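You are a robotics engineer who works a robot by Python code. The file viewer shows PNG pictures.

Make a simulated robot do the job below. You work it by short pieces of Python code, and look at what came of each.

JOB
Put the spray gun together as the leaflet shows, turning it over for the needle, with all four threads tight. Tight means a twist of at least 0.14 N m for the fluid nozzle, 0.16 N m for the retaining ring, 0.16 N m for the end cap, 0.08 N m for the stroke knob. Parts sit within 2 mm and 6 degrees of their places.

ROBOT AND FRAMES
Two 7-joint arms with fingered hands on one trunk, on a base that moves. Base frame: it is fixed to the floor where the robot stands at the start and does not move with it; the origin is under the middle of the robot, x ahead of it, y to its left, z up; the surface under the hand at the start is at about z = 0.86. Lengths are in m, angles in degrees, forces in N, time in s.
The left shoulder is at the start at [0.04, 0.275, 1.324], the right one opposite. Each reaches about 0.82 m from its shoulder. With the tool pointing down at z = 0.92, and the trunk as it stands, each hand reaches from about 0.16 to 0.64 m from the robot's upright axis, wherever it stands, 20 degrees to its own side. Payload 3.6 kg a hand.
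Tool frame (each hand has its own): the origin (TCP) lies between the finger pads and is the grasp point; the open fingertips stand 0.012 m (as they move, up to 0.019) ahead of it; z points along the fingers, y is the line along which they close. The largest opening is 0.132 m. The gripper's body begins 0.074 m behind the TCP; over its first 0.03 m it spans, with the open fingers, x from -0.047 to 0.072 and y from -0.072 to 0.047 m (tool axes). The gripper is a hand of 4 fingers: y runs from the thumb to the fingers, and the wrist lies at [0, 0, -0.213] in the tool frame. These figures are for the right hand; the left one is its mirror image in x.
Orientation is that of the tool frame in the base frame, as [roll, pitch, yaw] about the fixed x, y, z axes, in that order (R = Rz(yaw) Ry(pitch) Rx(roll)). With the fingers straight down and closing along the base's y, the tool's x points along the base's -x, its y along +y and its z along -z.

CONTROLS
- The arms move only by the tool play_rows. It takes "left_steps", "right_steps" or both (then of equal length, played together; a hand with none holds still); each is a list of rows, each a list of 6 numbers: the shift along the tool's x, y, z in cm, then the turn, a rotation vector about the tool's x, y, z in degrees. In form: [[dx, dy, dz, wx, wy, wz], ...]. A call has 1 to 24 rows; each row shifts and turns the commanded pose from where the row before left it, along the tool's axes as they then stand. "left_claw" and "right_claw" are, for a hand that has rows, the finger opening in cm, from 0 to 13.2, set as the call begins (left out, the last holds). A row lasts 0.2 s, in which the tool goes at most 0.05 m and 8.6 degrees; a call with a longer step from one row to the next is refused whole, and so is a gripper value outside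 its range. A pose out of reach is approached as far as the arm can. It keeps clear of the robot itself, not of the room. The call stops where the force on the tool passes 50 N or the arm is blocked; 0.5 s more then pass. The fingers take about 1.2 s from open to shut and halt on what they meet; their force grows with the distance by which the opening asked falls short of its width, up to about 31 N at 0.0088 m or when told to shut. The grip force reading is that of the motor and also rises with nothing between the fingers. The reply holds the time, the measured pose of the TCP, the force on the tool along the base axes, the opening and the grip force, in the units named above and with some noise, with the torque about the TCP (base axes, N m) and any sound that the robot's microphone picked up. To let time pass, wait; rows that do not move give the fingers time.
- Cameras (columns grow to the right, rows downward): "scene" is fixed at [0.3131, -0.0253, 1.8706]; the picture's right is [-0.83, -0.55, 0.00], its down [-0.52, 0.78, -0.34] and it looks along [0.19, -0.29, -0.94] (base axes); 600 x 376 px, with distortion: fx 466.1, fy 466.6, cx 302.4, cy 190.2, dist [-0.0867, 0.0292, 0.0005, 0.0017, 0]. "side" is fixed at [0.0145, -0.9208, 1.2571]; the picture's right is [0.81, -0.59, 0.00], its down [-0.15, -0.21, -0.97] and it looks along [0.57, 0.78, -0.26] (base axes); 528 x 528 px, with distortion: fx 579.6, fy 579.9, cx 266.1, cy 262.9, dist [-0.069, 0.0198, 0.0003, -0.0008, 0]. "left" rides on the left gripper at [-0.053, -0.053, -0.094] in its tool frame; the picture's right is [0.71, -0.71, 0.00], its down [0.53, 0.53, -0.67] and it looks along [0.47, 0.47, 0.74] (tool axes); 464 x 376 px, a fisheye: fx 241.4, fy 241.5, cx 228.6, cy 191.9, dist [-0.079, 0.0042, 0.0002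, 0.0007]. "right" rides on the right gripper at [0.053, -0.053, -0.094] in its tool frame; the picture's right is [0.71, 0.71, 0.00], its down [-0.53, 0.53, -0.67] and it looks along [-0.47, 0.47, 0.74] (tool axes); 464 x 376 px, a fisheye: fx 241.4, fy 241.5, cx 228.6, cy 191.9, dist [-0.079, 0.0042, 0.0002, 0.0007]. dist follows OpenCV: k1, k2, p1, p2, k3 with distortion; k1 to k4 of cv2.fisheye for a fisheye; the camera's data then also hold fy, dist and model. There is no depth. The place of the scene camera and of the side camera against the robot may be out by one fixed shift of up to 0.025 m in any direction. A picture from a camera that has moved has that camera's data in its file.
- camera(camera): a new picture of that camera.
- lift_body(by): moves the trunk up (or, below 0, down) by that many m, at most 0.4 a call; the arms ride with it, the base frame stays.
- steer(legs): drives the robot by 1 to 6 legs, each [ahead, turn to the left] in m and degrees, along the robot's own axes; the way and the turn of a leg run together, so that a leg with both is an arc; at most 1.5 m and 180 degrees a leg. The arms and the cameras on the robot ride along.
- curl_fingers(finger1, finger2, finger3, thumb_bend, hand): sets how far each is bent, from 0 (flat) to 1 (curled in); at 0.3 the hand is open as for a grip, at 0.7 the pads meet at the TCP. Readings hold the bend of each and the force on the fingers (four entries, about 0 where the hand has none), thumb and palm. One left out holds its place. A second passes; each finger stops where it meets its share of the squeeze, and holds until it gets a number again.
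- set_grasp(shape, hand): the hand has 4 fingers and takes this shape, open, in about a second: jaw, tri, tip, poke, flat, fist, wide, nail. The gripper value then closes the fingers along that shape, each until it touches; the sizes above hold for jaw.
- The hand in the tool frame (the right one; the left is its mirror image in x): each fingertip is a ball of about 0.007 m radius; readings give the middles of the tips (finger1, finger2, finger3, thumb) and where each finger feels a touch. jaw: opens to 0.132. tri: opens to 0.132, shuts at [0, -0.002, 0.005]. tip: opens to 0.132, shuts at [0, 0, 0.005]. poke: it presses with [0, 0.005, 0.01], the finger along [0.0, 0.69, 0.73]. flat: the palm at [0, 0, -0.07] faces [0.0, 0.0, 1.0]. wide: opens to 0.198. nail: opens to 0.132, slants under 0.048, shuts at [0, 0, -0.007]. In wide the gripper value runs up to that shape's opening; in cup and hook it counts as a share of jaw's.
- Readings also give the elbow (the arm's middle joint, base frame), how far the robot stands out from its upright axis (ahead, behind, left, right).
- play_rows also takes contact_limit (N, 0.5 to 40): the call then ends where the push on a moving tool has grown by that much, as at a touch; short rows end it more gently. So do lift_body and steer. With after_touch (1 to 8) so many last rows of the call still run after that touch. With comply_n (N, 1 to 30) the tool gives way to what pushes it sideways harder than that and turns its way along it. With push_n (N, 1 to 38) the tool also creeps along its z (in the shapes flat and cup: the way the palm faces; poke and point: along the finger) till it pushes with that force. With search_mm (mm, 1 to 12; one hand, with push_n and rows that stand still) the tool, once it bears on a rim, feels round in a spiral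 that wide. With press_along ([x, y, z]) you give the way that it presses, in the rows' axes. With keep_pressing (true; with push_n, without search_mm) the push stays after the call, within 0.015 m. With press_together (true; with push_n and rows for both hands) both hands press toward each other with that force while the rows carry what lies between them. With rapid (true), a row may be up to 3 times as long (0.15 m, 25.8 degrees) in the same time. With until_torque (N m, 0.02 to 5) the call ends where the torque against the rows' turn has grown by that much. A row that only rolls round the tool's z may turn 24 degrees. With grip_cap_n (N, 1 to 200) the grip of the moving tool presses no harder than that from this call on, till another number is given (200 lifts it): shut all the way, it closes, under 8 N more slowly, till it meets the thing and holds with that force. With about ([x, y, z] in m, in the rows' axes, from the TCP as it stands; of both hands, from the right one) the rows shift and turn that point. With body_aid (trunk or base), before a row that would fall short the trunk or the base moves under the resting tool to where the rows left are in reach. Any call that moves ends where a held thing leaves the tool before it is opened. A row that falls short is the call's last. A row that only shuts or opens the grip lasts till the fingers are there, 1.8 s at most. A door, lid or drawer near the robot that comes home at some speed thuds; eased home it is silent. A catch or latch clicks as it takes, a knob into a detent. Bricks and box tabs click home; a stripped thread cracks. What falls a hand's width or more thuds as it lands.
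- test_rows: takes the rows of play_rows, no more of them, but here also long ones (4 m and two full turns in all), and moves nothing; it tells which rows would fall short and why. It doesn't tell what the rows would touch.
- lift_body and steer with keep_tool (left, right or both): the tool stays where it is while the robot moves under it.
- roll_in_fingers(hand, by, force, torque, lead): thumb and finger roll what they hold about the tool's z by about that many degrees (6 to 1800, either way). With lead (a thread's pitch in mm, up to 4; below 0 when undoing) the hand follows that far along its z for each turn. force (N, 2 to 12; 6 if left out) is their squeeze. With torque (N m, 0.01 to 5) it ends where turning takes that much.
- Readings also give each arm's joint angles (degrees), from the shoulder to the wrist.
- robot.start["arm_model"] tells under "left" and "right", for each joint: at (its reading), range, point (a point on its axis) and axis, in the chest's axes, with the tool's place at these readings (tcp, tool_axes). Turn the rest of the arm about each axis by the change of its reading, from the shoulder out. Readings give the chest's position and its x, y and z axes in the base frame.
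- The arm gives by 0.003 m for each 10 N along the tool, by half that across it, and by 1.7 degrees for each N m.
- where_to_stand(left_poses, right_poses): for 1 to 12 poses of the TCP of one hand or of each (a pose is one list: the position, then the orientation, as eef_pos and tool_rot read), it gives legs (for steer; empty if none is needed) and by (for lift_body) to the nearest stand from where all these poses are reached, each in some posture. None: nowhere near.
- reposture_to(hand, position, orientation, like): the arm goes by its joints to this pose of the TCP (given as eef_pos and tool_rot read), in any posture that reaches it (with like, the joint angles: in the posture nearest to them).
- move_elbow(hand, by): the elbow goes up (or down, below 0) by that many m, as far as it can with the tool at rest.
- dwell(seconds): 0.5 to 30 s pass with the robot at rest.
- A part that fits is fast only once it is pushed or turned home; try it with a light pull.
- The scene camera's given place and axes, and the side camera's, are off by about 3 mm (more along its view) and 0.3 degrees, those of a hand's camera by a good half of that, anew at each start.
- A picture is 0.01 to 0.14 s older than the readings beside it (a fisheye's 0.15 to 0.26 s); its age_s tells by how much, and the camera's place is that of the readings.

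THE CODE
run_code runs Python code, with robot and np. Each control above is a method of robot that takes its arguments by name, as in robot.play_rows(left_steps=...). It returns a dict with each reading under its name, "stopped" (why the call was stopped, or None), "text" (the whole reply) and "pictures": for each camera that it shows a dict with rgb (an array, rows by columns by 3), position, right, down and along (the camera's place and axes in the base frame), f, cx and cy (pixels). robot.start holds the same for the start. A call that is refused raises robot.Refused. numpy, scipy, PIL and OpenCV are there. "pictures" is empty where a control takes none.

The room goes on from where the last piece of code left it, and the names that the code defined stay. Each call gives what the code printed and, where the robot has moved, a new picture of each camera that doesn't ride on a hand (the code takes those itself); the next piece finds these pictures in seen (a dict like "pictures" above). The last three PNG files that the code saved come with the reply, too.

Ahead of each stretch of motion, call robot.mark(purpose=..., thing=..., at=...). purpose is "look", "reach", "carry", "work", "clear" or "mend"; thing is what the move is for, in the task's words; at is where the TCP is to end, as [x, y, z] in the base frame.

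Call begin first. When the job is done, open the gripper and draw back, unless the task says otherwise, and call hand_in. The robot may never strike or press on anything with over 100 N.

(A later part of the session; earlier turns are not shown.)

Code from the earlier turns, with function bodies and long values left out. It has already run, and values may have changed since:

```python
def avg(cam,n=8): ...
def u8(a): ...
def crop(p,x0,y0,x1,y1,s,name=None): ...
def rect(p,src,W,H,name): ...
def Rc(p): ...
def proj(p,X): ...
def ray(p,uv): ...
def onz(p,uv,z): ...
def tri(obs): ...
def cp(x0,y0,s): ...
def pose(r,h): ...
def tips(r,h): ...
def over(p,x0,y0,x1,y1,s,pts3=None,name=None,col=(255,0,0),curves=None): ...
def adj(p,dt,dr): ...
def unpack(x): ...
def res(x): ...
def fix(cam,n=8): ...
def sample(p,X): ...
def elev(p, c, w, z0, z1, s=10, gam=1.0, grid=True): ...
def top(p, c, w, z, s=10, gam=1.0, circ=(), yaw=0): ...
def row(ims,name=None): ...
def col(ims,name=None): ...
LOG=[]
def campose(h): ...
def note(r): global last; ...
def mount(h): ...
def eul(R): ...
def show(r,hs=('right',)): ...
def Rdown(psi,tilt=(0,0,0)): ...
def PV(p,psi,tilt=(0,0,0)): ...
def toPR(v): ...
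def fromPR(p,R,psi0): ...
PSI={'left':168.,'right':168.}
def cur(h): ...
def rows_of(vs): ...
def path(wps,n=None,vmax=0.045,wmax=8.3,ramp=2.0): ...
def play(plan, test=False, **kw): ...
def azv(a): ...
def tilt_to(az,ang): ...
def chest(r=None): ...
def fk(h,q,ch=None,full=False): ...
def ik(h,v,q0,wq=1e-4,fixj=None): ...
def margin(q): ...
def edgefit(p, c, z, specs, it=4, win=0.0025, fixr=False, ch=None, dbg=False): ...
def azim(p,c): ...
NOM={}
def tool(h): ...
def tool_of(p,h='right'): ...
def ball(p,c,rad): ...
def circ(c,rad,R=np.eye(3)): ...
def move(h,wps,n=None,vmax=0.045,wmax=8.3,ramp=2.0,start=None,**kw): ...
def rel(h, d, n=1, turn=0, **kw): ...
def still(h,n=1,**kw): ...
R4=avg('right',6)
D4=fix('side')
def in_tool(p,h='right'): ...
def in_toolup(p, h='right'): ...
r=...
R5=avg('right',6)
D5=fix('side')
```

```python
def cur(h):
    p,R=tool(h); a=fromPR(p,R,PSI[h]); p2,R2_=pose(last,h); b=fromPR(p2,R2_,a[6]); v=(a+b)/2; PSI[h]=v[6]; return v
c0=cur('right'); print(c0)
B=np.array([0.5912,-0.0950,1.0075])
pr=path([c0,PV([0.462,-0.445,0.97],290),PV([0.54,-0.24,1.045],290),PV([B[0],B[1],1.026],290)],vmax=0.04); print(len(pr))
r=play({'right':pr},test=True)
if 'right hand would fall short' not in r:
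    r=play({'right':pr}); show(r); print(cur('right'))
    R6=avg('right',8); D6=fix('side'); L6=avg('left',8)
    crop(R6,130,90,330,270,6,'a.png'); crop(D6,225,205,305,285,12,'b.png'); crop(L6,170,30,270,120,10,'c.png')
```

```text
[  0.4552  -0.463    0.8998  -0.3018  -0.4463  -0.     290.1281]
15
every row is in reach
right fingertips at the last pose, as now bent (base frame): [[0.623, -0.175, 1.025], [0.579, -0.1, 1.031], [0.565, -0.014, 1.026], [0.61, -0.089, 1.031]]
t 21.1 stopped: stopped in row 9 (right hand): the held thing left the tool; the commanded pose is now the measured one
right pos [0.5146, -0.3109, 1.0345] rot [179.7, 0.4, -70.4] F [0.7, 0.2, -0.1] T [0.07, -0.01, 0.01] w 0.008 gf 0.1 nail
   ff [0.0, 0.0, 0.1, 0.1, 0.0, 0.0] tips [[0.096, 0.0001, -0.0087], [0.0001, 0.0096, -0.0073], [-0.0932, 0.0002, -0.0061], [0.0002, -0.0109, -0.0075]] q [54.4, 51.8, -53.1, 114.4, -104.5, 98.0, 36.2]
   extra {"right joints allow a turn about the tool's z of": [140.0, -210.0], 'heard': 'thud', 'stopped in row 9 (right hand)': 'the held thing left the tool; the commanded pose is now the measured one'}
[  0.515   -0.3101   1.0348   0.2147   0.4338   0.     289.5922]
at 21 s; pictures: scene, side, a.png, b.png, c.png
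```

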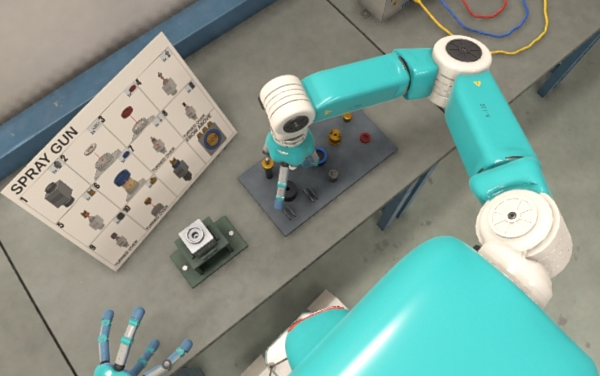

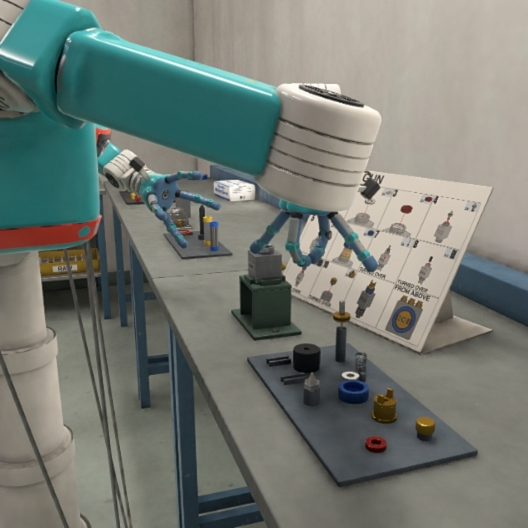

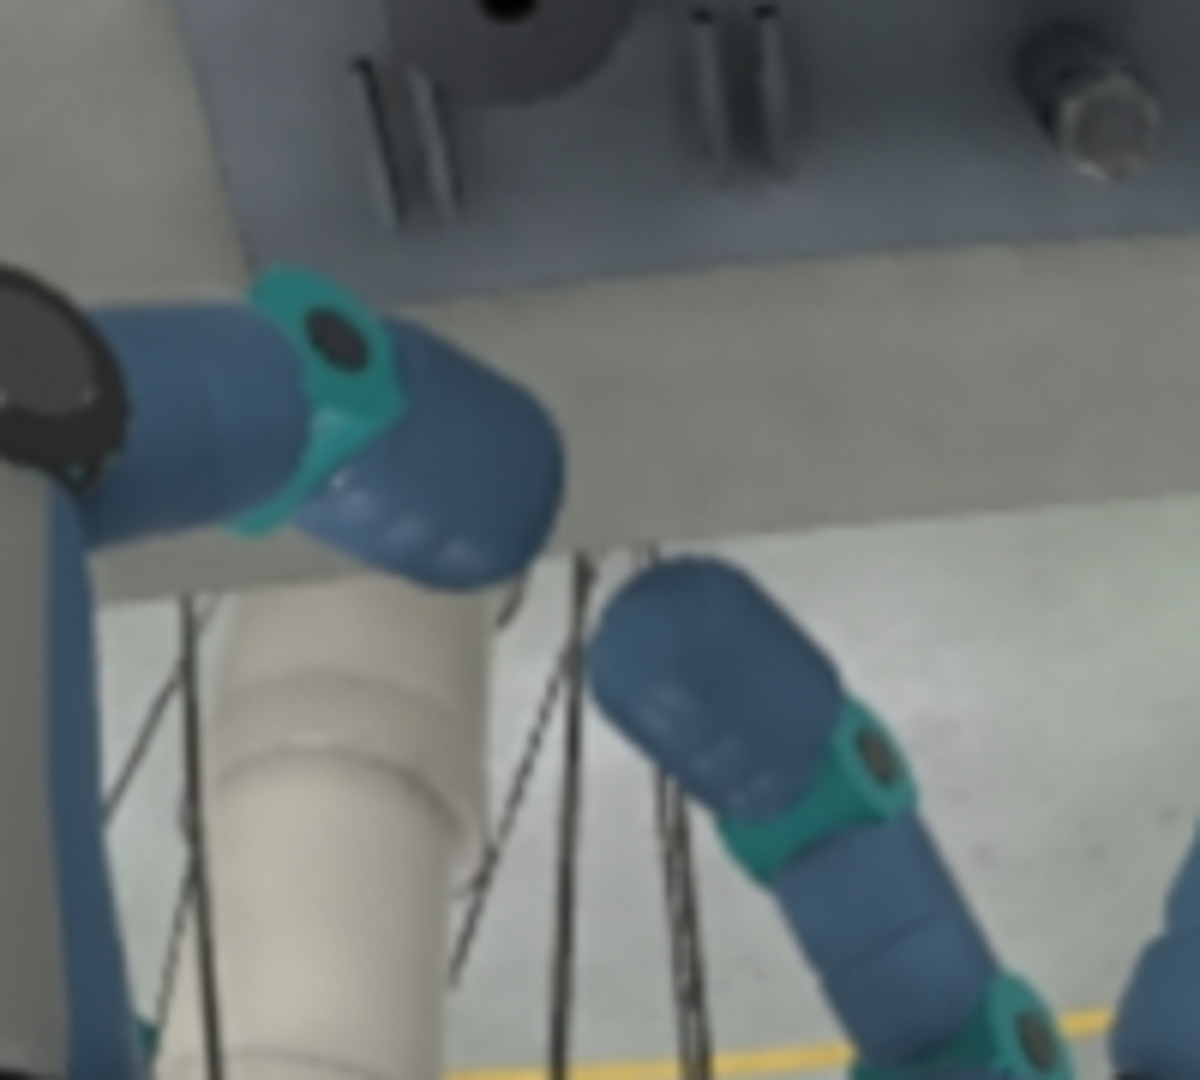

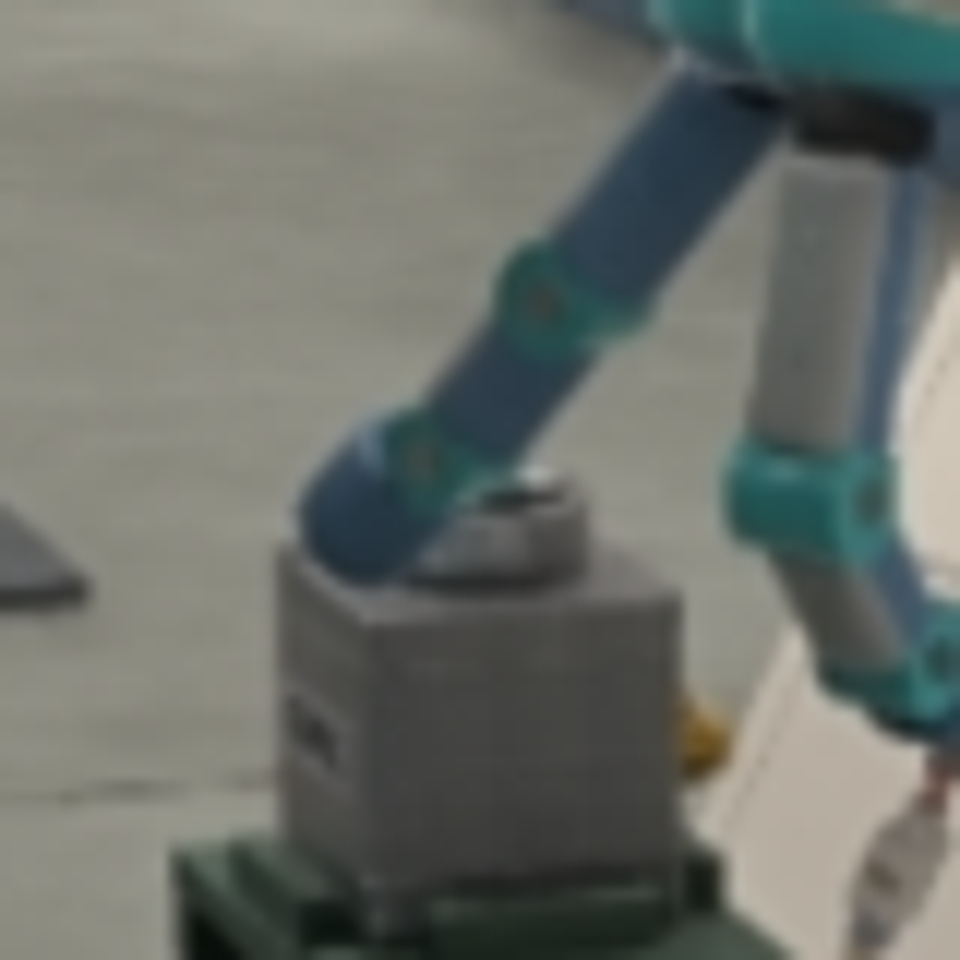

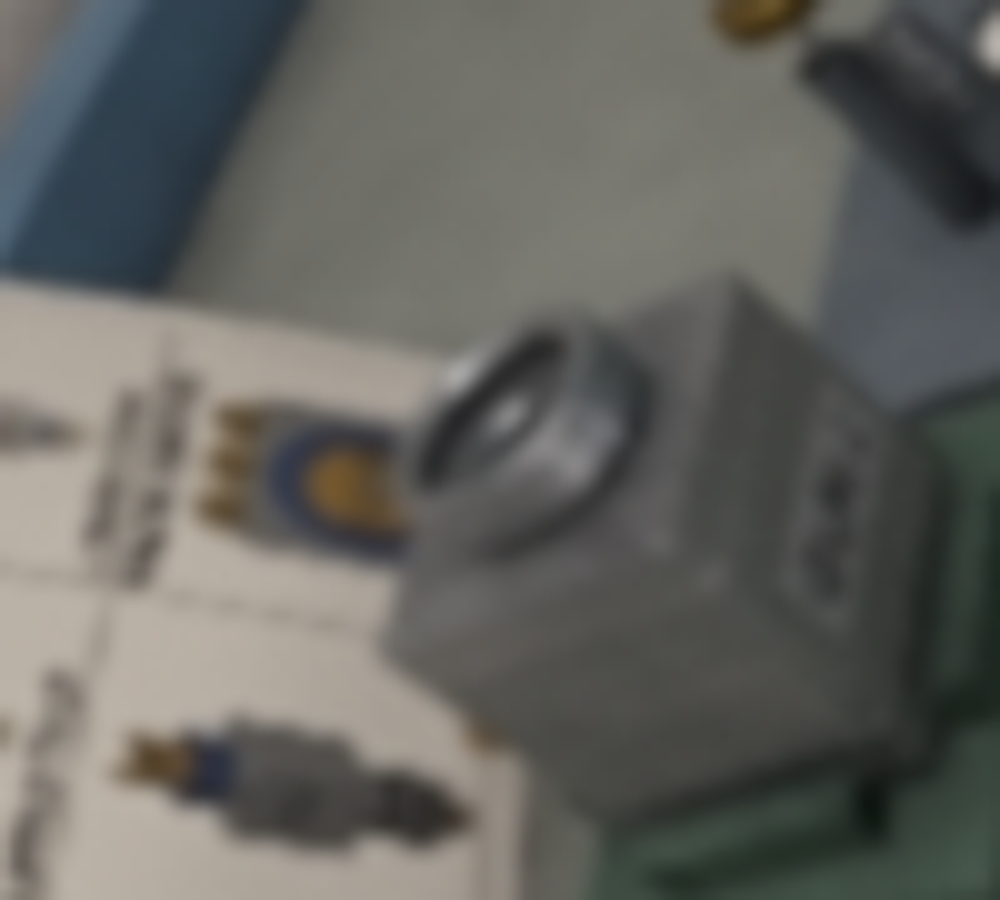

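```python
S6=fix('scene')
crop(R6,0,0,464,376,3,'a.png'); crop(D6,280,290,440,460,8,'b.png')
row([top(R6,(0.53,-0.37),0.08,0.870,5,0.8),top(D6,(0.53,-0.37),0.08,0.870,5,0.8)],'c.png')
print(r['text'])
```

```text
clock: 21.1
left_eef_pos: [0.5411, 0.0875, 1.0555]
left_tool_rot: [-179.6, 71.9, 105.3]
left_wrist_force: [-0.2, -0.1, 0.1]
left_wrist_torque: [0.02, -0.01, 0.0]
left_gripper_width: 0.1318
left_grasp_force: 0.0
left_shape: jaw
left_bend: [0.3, 0.3, 0.3, 0.3]
left_finger forces: [0.0, 0.0, 0.0, 0.0, 0.0, 0.0]
left_fingertips: [[-0.0736, 0.0008, 0.0046], [-0.0009, 0.0739, 0.0052], [0.0736, -0.0001, 0.0052], [0.0002, -0.0724, 0.0058]]
left_joint angles: [22.3, 79.1, -59.0, 132.0, -160.0, -2.6, -53.8]
left_elbow: [0.391, 0.5297, 1.235]
right_eef_pos: [0.5146, -0.3109, 1.0345]
right_tool_rot: [179.7, 0.4, -70.4]
right_wrist_force: [0.7, 0.2, -0.1]
right_wrist_torque: [0.07, -0.01, 0.01]
right_gripper_width: 0.008
right_grasp_force: 0.1
right_shape: nail
right_bend: [0.06, 0.73, 0.08, 0.61]
right_finger forces: [0.0, 0.0, 0.1, 0.1, 0.0, 0.0]
right_fingertips: [[0.096, 0.0001, -0.0087], [0.0001, 0.0096, -0.0073], [-0.0932, 0.0002, -0.0061], [0.0002, -0.0109, -0.0075]]
right_joint angles: [54.4, 51.8, -53.1, 114.4, -104.5, 98.0, 36.2]
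right_elbow: [0.3315, -0.5289, 1.2166]
right joints allow a turn about the tool's z of: [140.0, -210.0]
trunk travel left (down, up): [-0.576, 0.1]
robot x, y, heading: [0.1673, -0.0103, -12.1]
stands out: [0.504, 0.255, 0.641, 0.545]
chest position: [0.1683, -0.0148, 1.2992]
chest axes: [[0.9786, -0.2056, -0.0018], [0.2056, 0.9786, 0.0023], [0.0013, -0.0027, 1.0]]
heard: thud
stopped in row 9 (right hand): the held thing left the tool; the commanded pose is now the measured one
at 21 s; pictures: a.png, b.png, c.png
```

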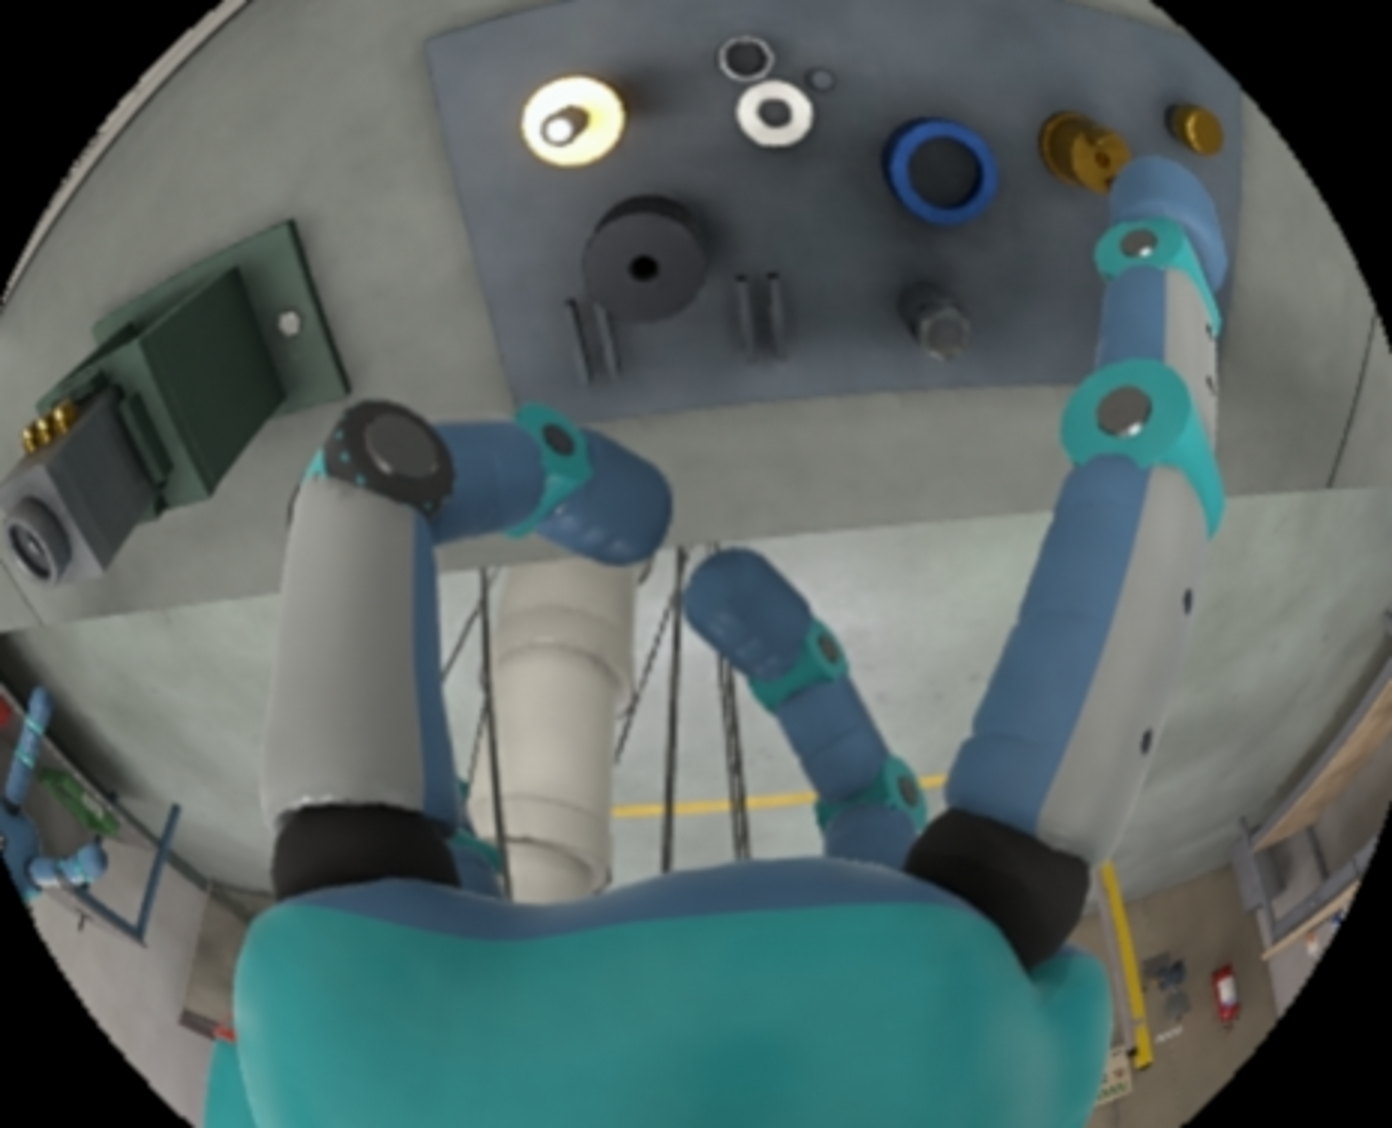

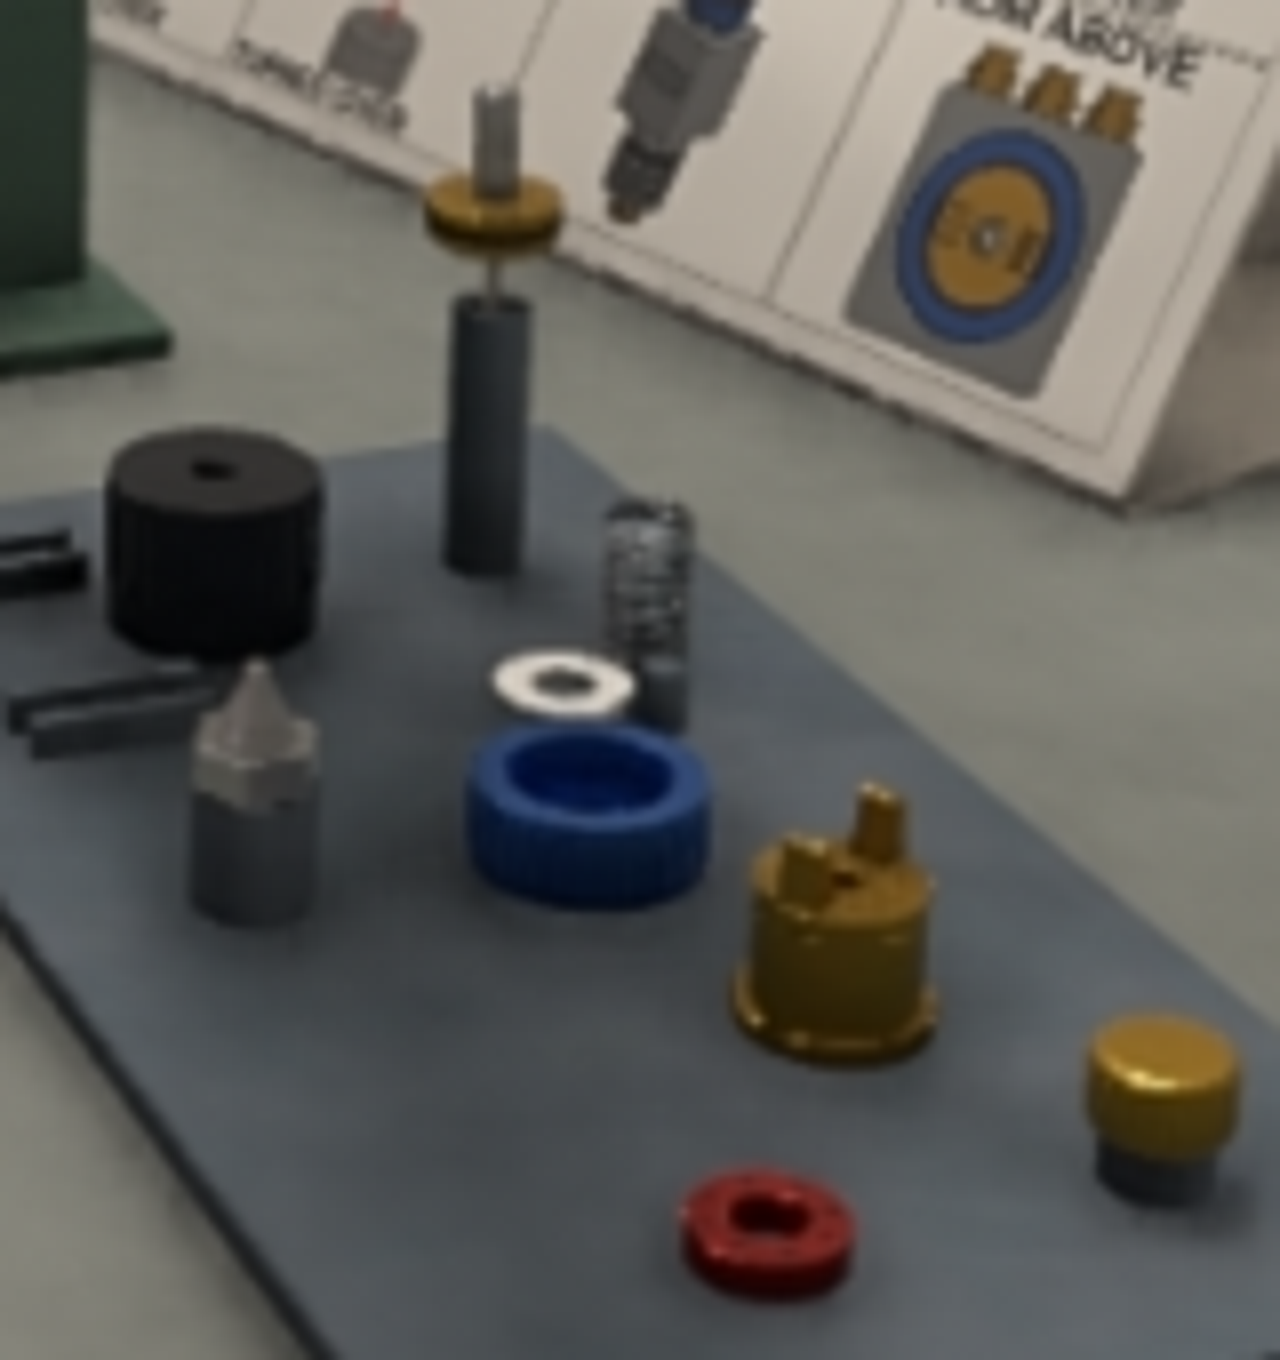

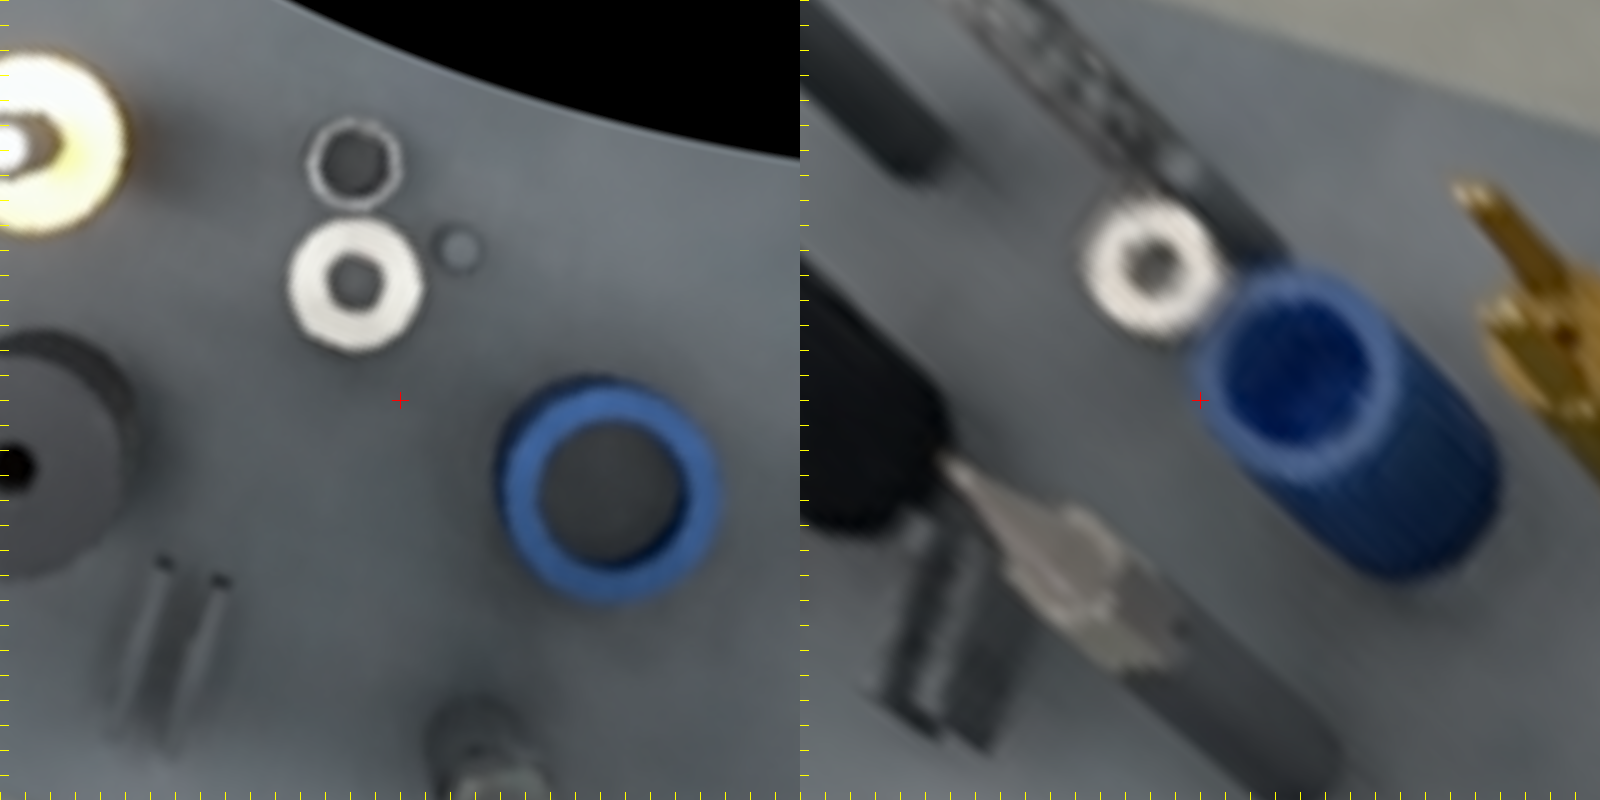

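```python
row([top(in_toolup(R4),(0,0),0.022,0.002,14,1,(0.0125,0.006)),top(in_toolup(R5),(0,0),0.022,0.002,14,1,(0.0125,0.006))],'a.png')
for l in LOG[-7:]:
    print(l['clock'],l['right_gripper_width'],l['right_grasp_force'],l['right_bend'],l['right_finger forces'],l.get('right_touch'))
for z in (0.869,0.870): print(edgefit(R6,[0.553,-0.361],z,[(0.0125,0,0,360,-1),(0.006,0,0,360,1)]))
print(edgefit(R6,[0.577,-0.361],0.898,[(0.008,0,0,360,-1)]))
row([top(R6,(0.565,-0.365),0.03,0.870,12,0.6),elev(D6,(0.5777,-0.3603),0.03,0.85,0.91,12,0.6)],'b.png')
```

```text
13.6 0.0355 0.0 [0.09, 0.64, 0.1, 0.53] [0.0, 0.0, 0.0, 0.0, 0.0, 0.1] None
14.9 0.0355 0.0 [0.09, 0.64, 0.09, 0.53] [0.1, 0.0, 0.6, 0.0, 0.0, 0.0] [None, None, [-0.092, 0.0004, 0.0007], None]
16.2 0.0354 0.0 [0.07, 0.64, 0.05, 0.53] [0.0, 2.3, 0.1, 0.1, 1.9, 0.0] [None, [-0.0007, 0.0209, -0.0007], None, [-0.001, -0.0229, 0.0006]]
16.9 0.0239 0.1 [0.08, 0.69, 0.05, 0.58] [0.1, 1.8, 0.1, 0.0, 2.4, 0.0] [None, [-0.0004, 0.0161, -0.0009], None, [-0.0004, -0.0158, -0.001]]
17.8 0.0207 5.0 [0.11, 0.7, 0.1, 0.57] [2.7, 3.2, 1.6, 0.1, 3.3, 0.0] [[0.09, 0.0001, 0.0007], [0.0021, 0.012, -0.0023], [-0.0914, 0.0003, -0.0005], [0.0023, -0.0128, -0.0009]]
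19.0 0.0202 4.9 [0.16, 0.7, 0.16, 0.57] [0.0, 3.7, 0.0, 0.0, 3.7, 0.0] [None, [0.0016, 0.0121, -0.0022], None, [0.002, -0.0133, -0.0028]]
21.1 0.008 0.1 [0.06, 0.73, 0.08, 0.61] [0.0, 0.0, 0.1, 0.1, 0.0, 0.0] None
(array([ 0.5532, -0.3611,  0.869 ]), array([0.013 , 0.0059]), 0.23524037806386955)
(array([ 0.5533, -0.361 ,  0.87  ]), array([0.013 , 0.0059]), 0.21302256171352313)
(array([ 0.5779, -0.3589,  0.898 ]), array([0.0083]), 0.09583595326504227)
at 21 s; pictures: a.png, b.png
```

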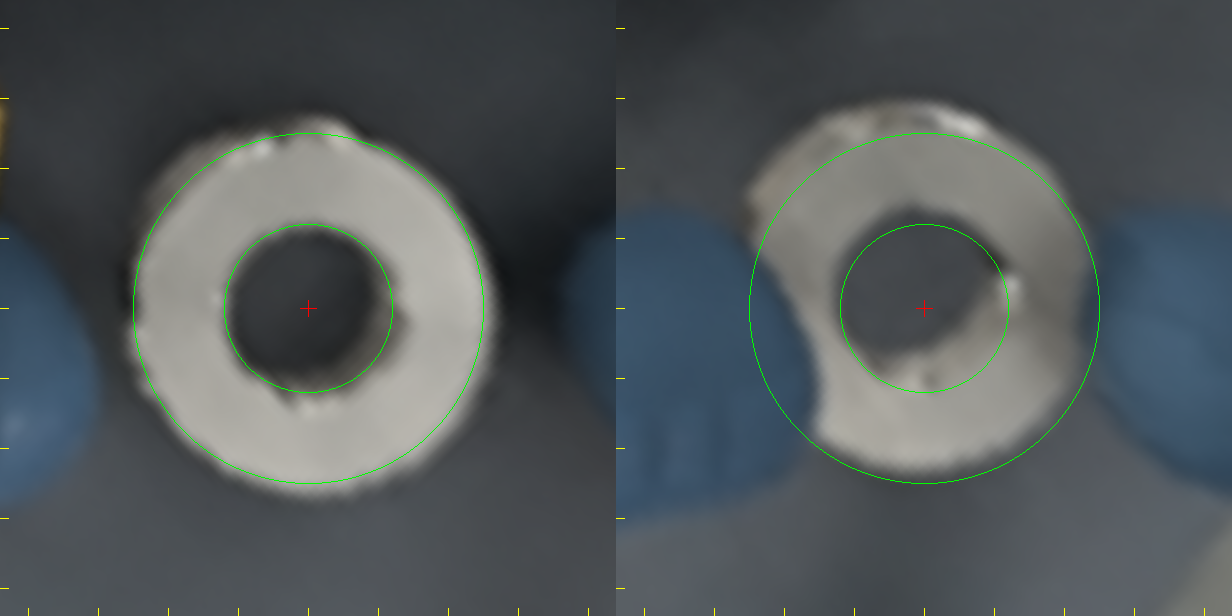

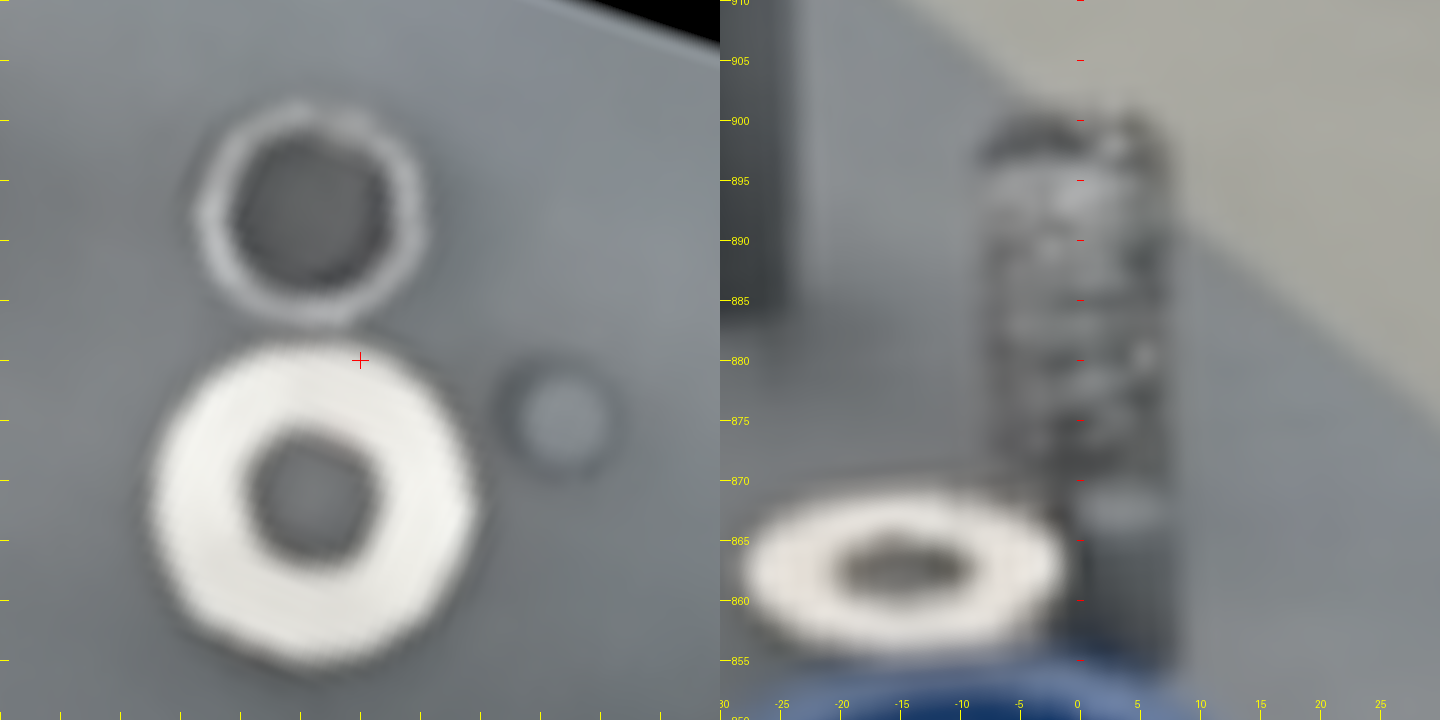

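```python
robot.mark(purpose='mend',thing='white seal',at=[0.553,-0.361,0.88])
r=note(robot.set_grasp(shape='poke',hand='right')); show(r); print(r['right_bend'])
R7=avg('right',6); D7=fix('side'); L7=avg('left',6)
crop(R7,0,0,464,376,2,'a.png'); crop(D7,230,160,400,300,7,'b.png')
```

```text
t 22.8 stopped: None
right pos [0.5162, -0.309, 1.0361] rot [179.5, 0.4, -70.4] F [0.3, -0.4, -0.9] T [-0.02, 0.03, 0.01] w 0.0001 gf 0.1 poke
   ff [0.1, 0.1, 0.0, 0.0, 0.0, 0.1] tips [[0.0178, -0.0003, -0.0259], [-0.0008, 0.0185, -0.0263], [-0.0175, 0.0006, -0.0256], [0.0009, 0.0007, 0.0053]] q [54.4, 51.8, -53.1, 114.4, -104.5, 98.0, 36.1]
[0.77, 0.77, 0.77, 0.91]
at 23 s; pictures: scene, side, a.png, b.png
```

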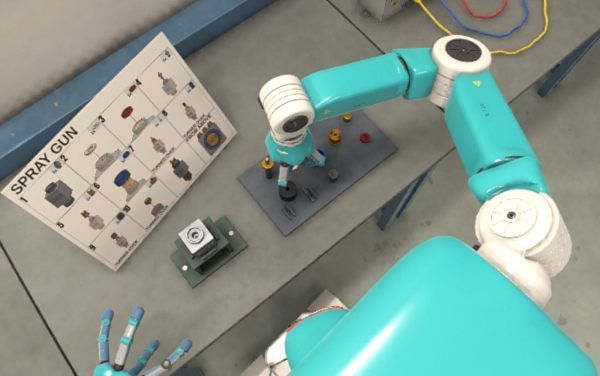

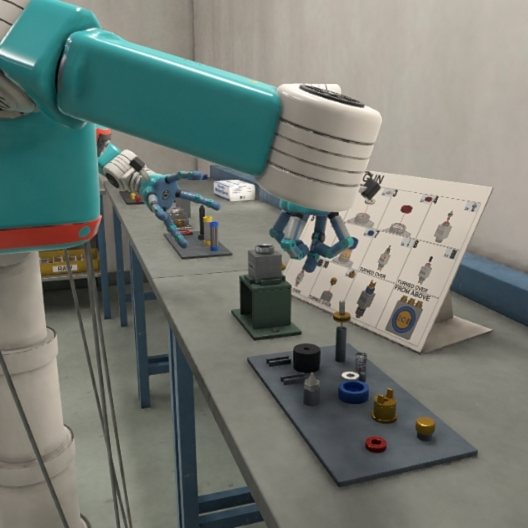

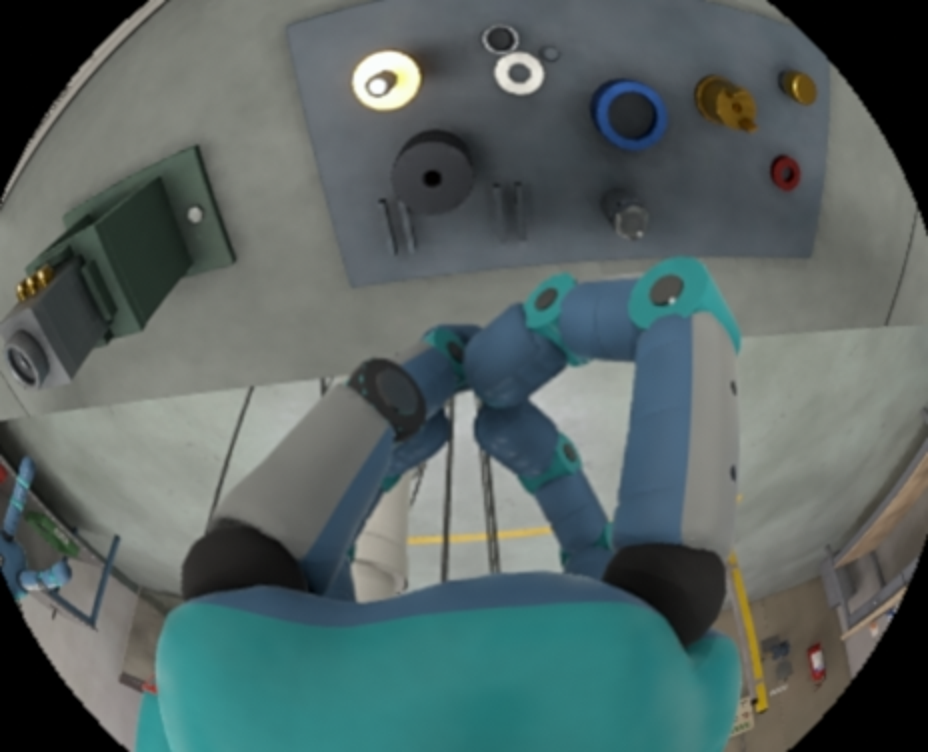

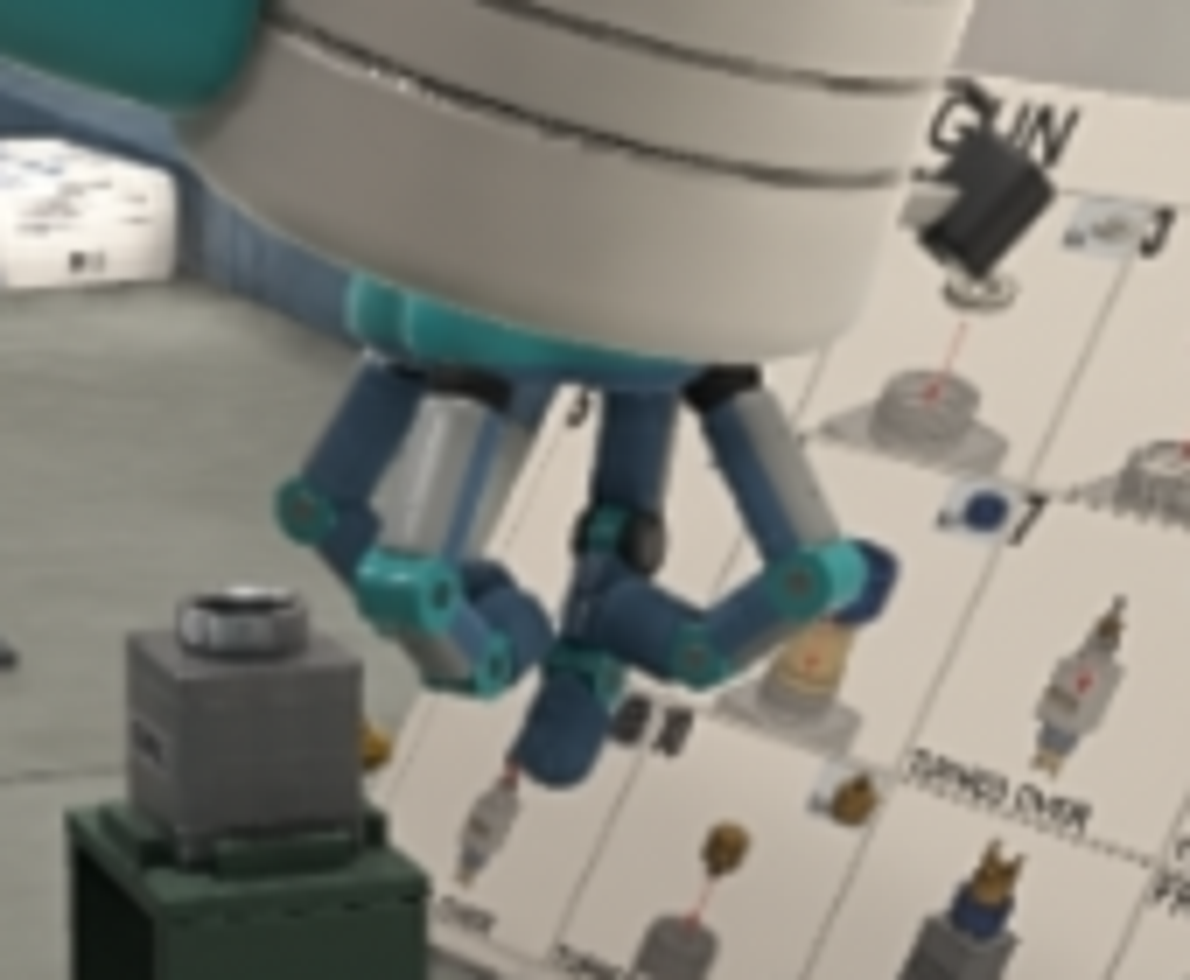

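```python
def onplane(p,uv,ax,val):
    r_=ray(p,uv)[0]; t=(val-p['position'][ax])/r_[ax]; return p['position']+t*r_
Tq=in_tool(R7); c2=cp(0,0,2); c3=cp(0,0,3)
print('poke f1 k1',onplane(Tq,c2(666,290),1,-0.009),'k2',onplane(Tq,c2(546,297),1,-0.008))
print('poke th k1',onplane(Tq,c2(397,396),0,0.009),'k2',onplane(Tq,c2(455,352),0,0.008))
print('poke f2 k2',onplane(Tq,c2(568,456),0,0.008))
print('open f1 k1',onplane(Tq,c2(709,277),1,-0.009),'k2',onplane(Tq,c2(688,182),1,-0.008))
print('open th k1',onplane(Tq,c2(203,277),0,0.009),'k2',onplane(Tq,c2(221,182),0,0.008))
print('idle f1 k1',onplane(Tq,c3(1123,411),1,-0.009),'k2',onplane(Tq,c3(1151,240),1,-0.008))
print('nail th k1',onplane(Tq,c3(400,448),0,0.009),'k2',onplane(Tq,c3(559,438),0,0.008))
print('nail f2 k1',onplane(Tq,c3(906,790),0,0.009),'k2',onplane(Tq,c3(828,648),0,0.008))
for k,(g,z,rad) in {'endcap':((0.5215,-0.3005),0.899,0.02),'blue':((0.512,-0.411),0.885,0.02)}.items():
    a=azim(R7,g); print(k,edgefit(R7,g,z,[(rad,0,a-80,a+80,0)],fixr=True))
print('endcap hole',edgefit(R7,(0.5215,-0.3005),0.899,[(0.004,0,0,360,1)]))
print('blue hole',edgefit(R7,(0.512,-0.411),0.885,[(0.014,0,0,360,0)]))
print('piston',edgefit(R7,(0.579,-0.312),0.944,[(0.0125,0,0,360,-1)]))
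print('washer',edgefit(R7,(0.553,-0.361),0.870,[(0.0125,0,0,360,-1),(0.006,0,0,360,1)]))
print('spring',edgefit(R7,[0.577,-0.361],0.898,[(0.008,0,0,360,-1)]))
top(R7,(0.52,-0.36),0.09,0.870,7,0.7).save('a.png')
```

```text
poke f1 k1 [ 0.0516 -0.009  -0.0378] k2 [ 0.0315 -0.008  -0.0169]
poke th k1 [ 0.009  -0.0228 -0.0384] k2 [ 0.008  -0.009  -0.0137]
poke f2 k2 [ 0.008   0.0306 -0.0194]
open f1 k1 [ 0.0581 -0.009  -0.0412] k2 [ 0.0679 -0.008  -0.0145]
open th k1 [ 0.009  -0.0587 -0.0417] k2 [ 0.008  -0.0689 -0.0161]
idle f1 k1 [ 0.0631 -0.009  -0.0456] k2 [ 0.0825 -0.008  -0.0246]
nail th k1 [ 0.009  -0.0487 -0.0372] k2 [ 0.008  -0.0313 -0.0149]
nail f2 k1 [ 0.009   0.0407 -0.0369] k2 [ 0.008   0.0247 -0.015 ]
endcap (array([ 0.5241, -0.3018,  0.899 ]), array([0.02]), 0.27712754181241817)
blue (array([ 0.5156, -0.4124,  0.885 ]), array([0.02]), 0.19143199052891297)
endcap hole (array([ 0.5243, -0.3022,  0.899 ]), array([0.0044]), 0.14703117135741756)
blue hole (array([ 0.5155, -0.4123,  0.885 ]), array([0.0144]), 0.23234768970957412)
piston (array([ 0.582 , -0.3142,  0.944 ]), array([0.0125]), 0.09836776035920727)
washer (array([ 0.5539, -0.3612,  0.87  ]), array([0.0161, 0.0017]), 0.6465630398037496)
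spring (array([ 0.5778, -0.3632,  0.898 ]), array([0.0082]), 0.0904316301242776)
at 23 s; pictures: a.png
```

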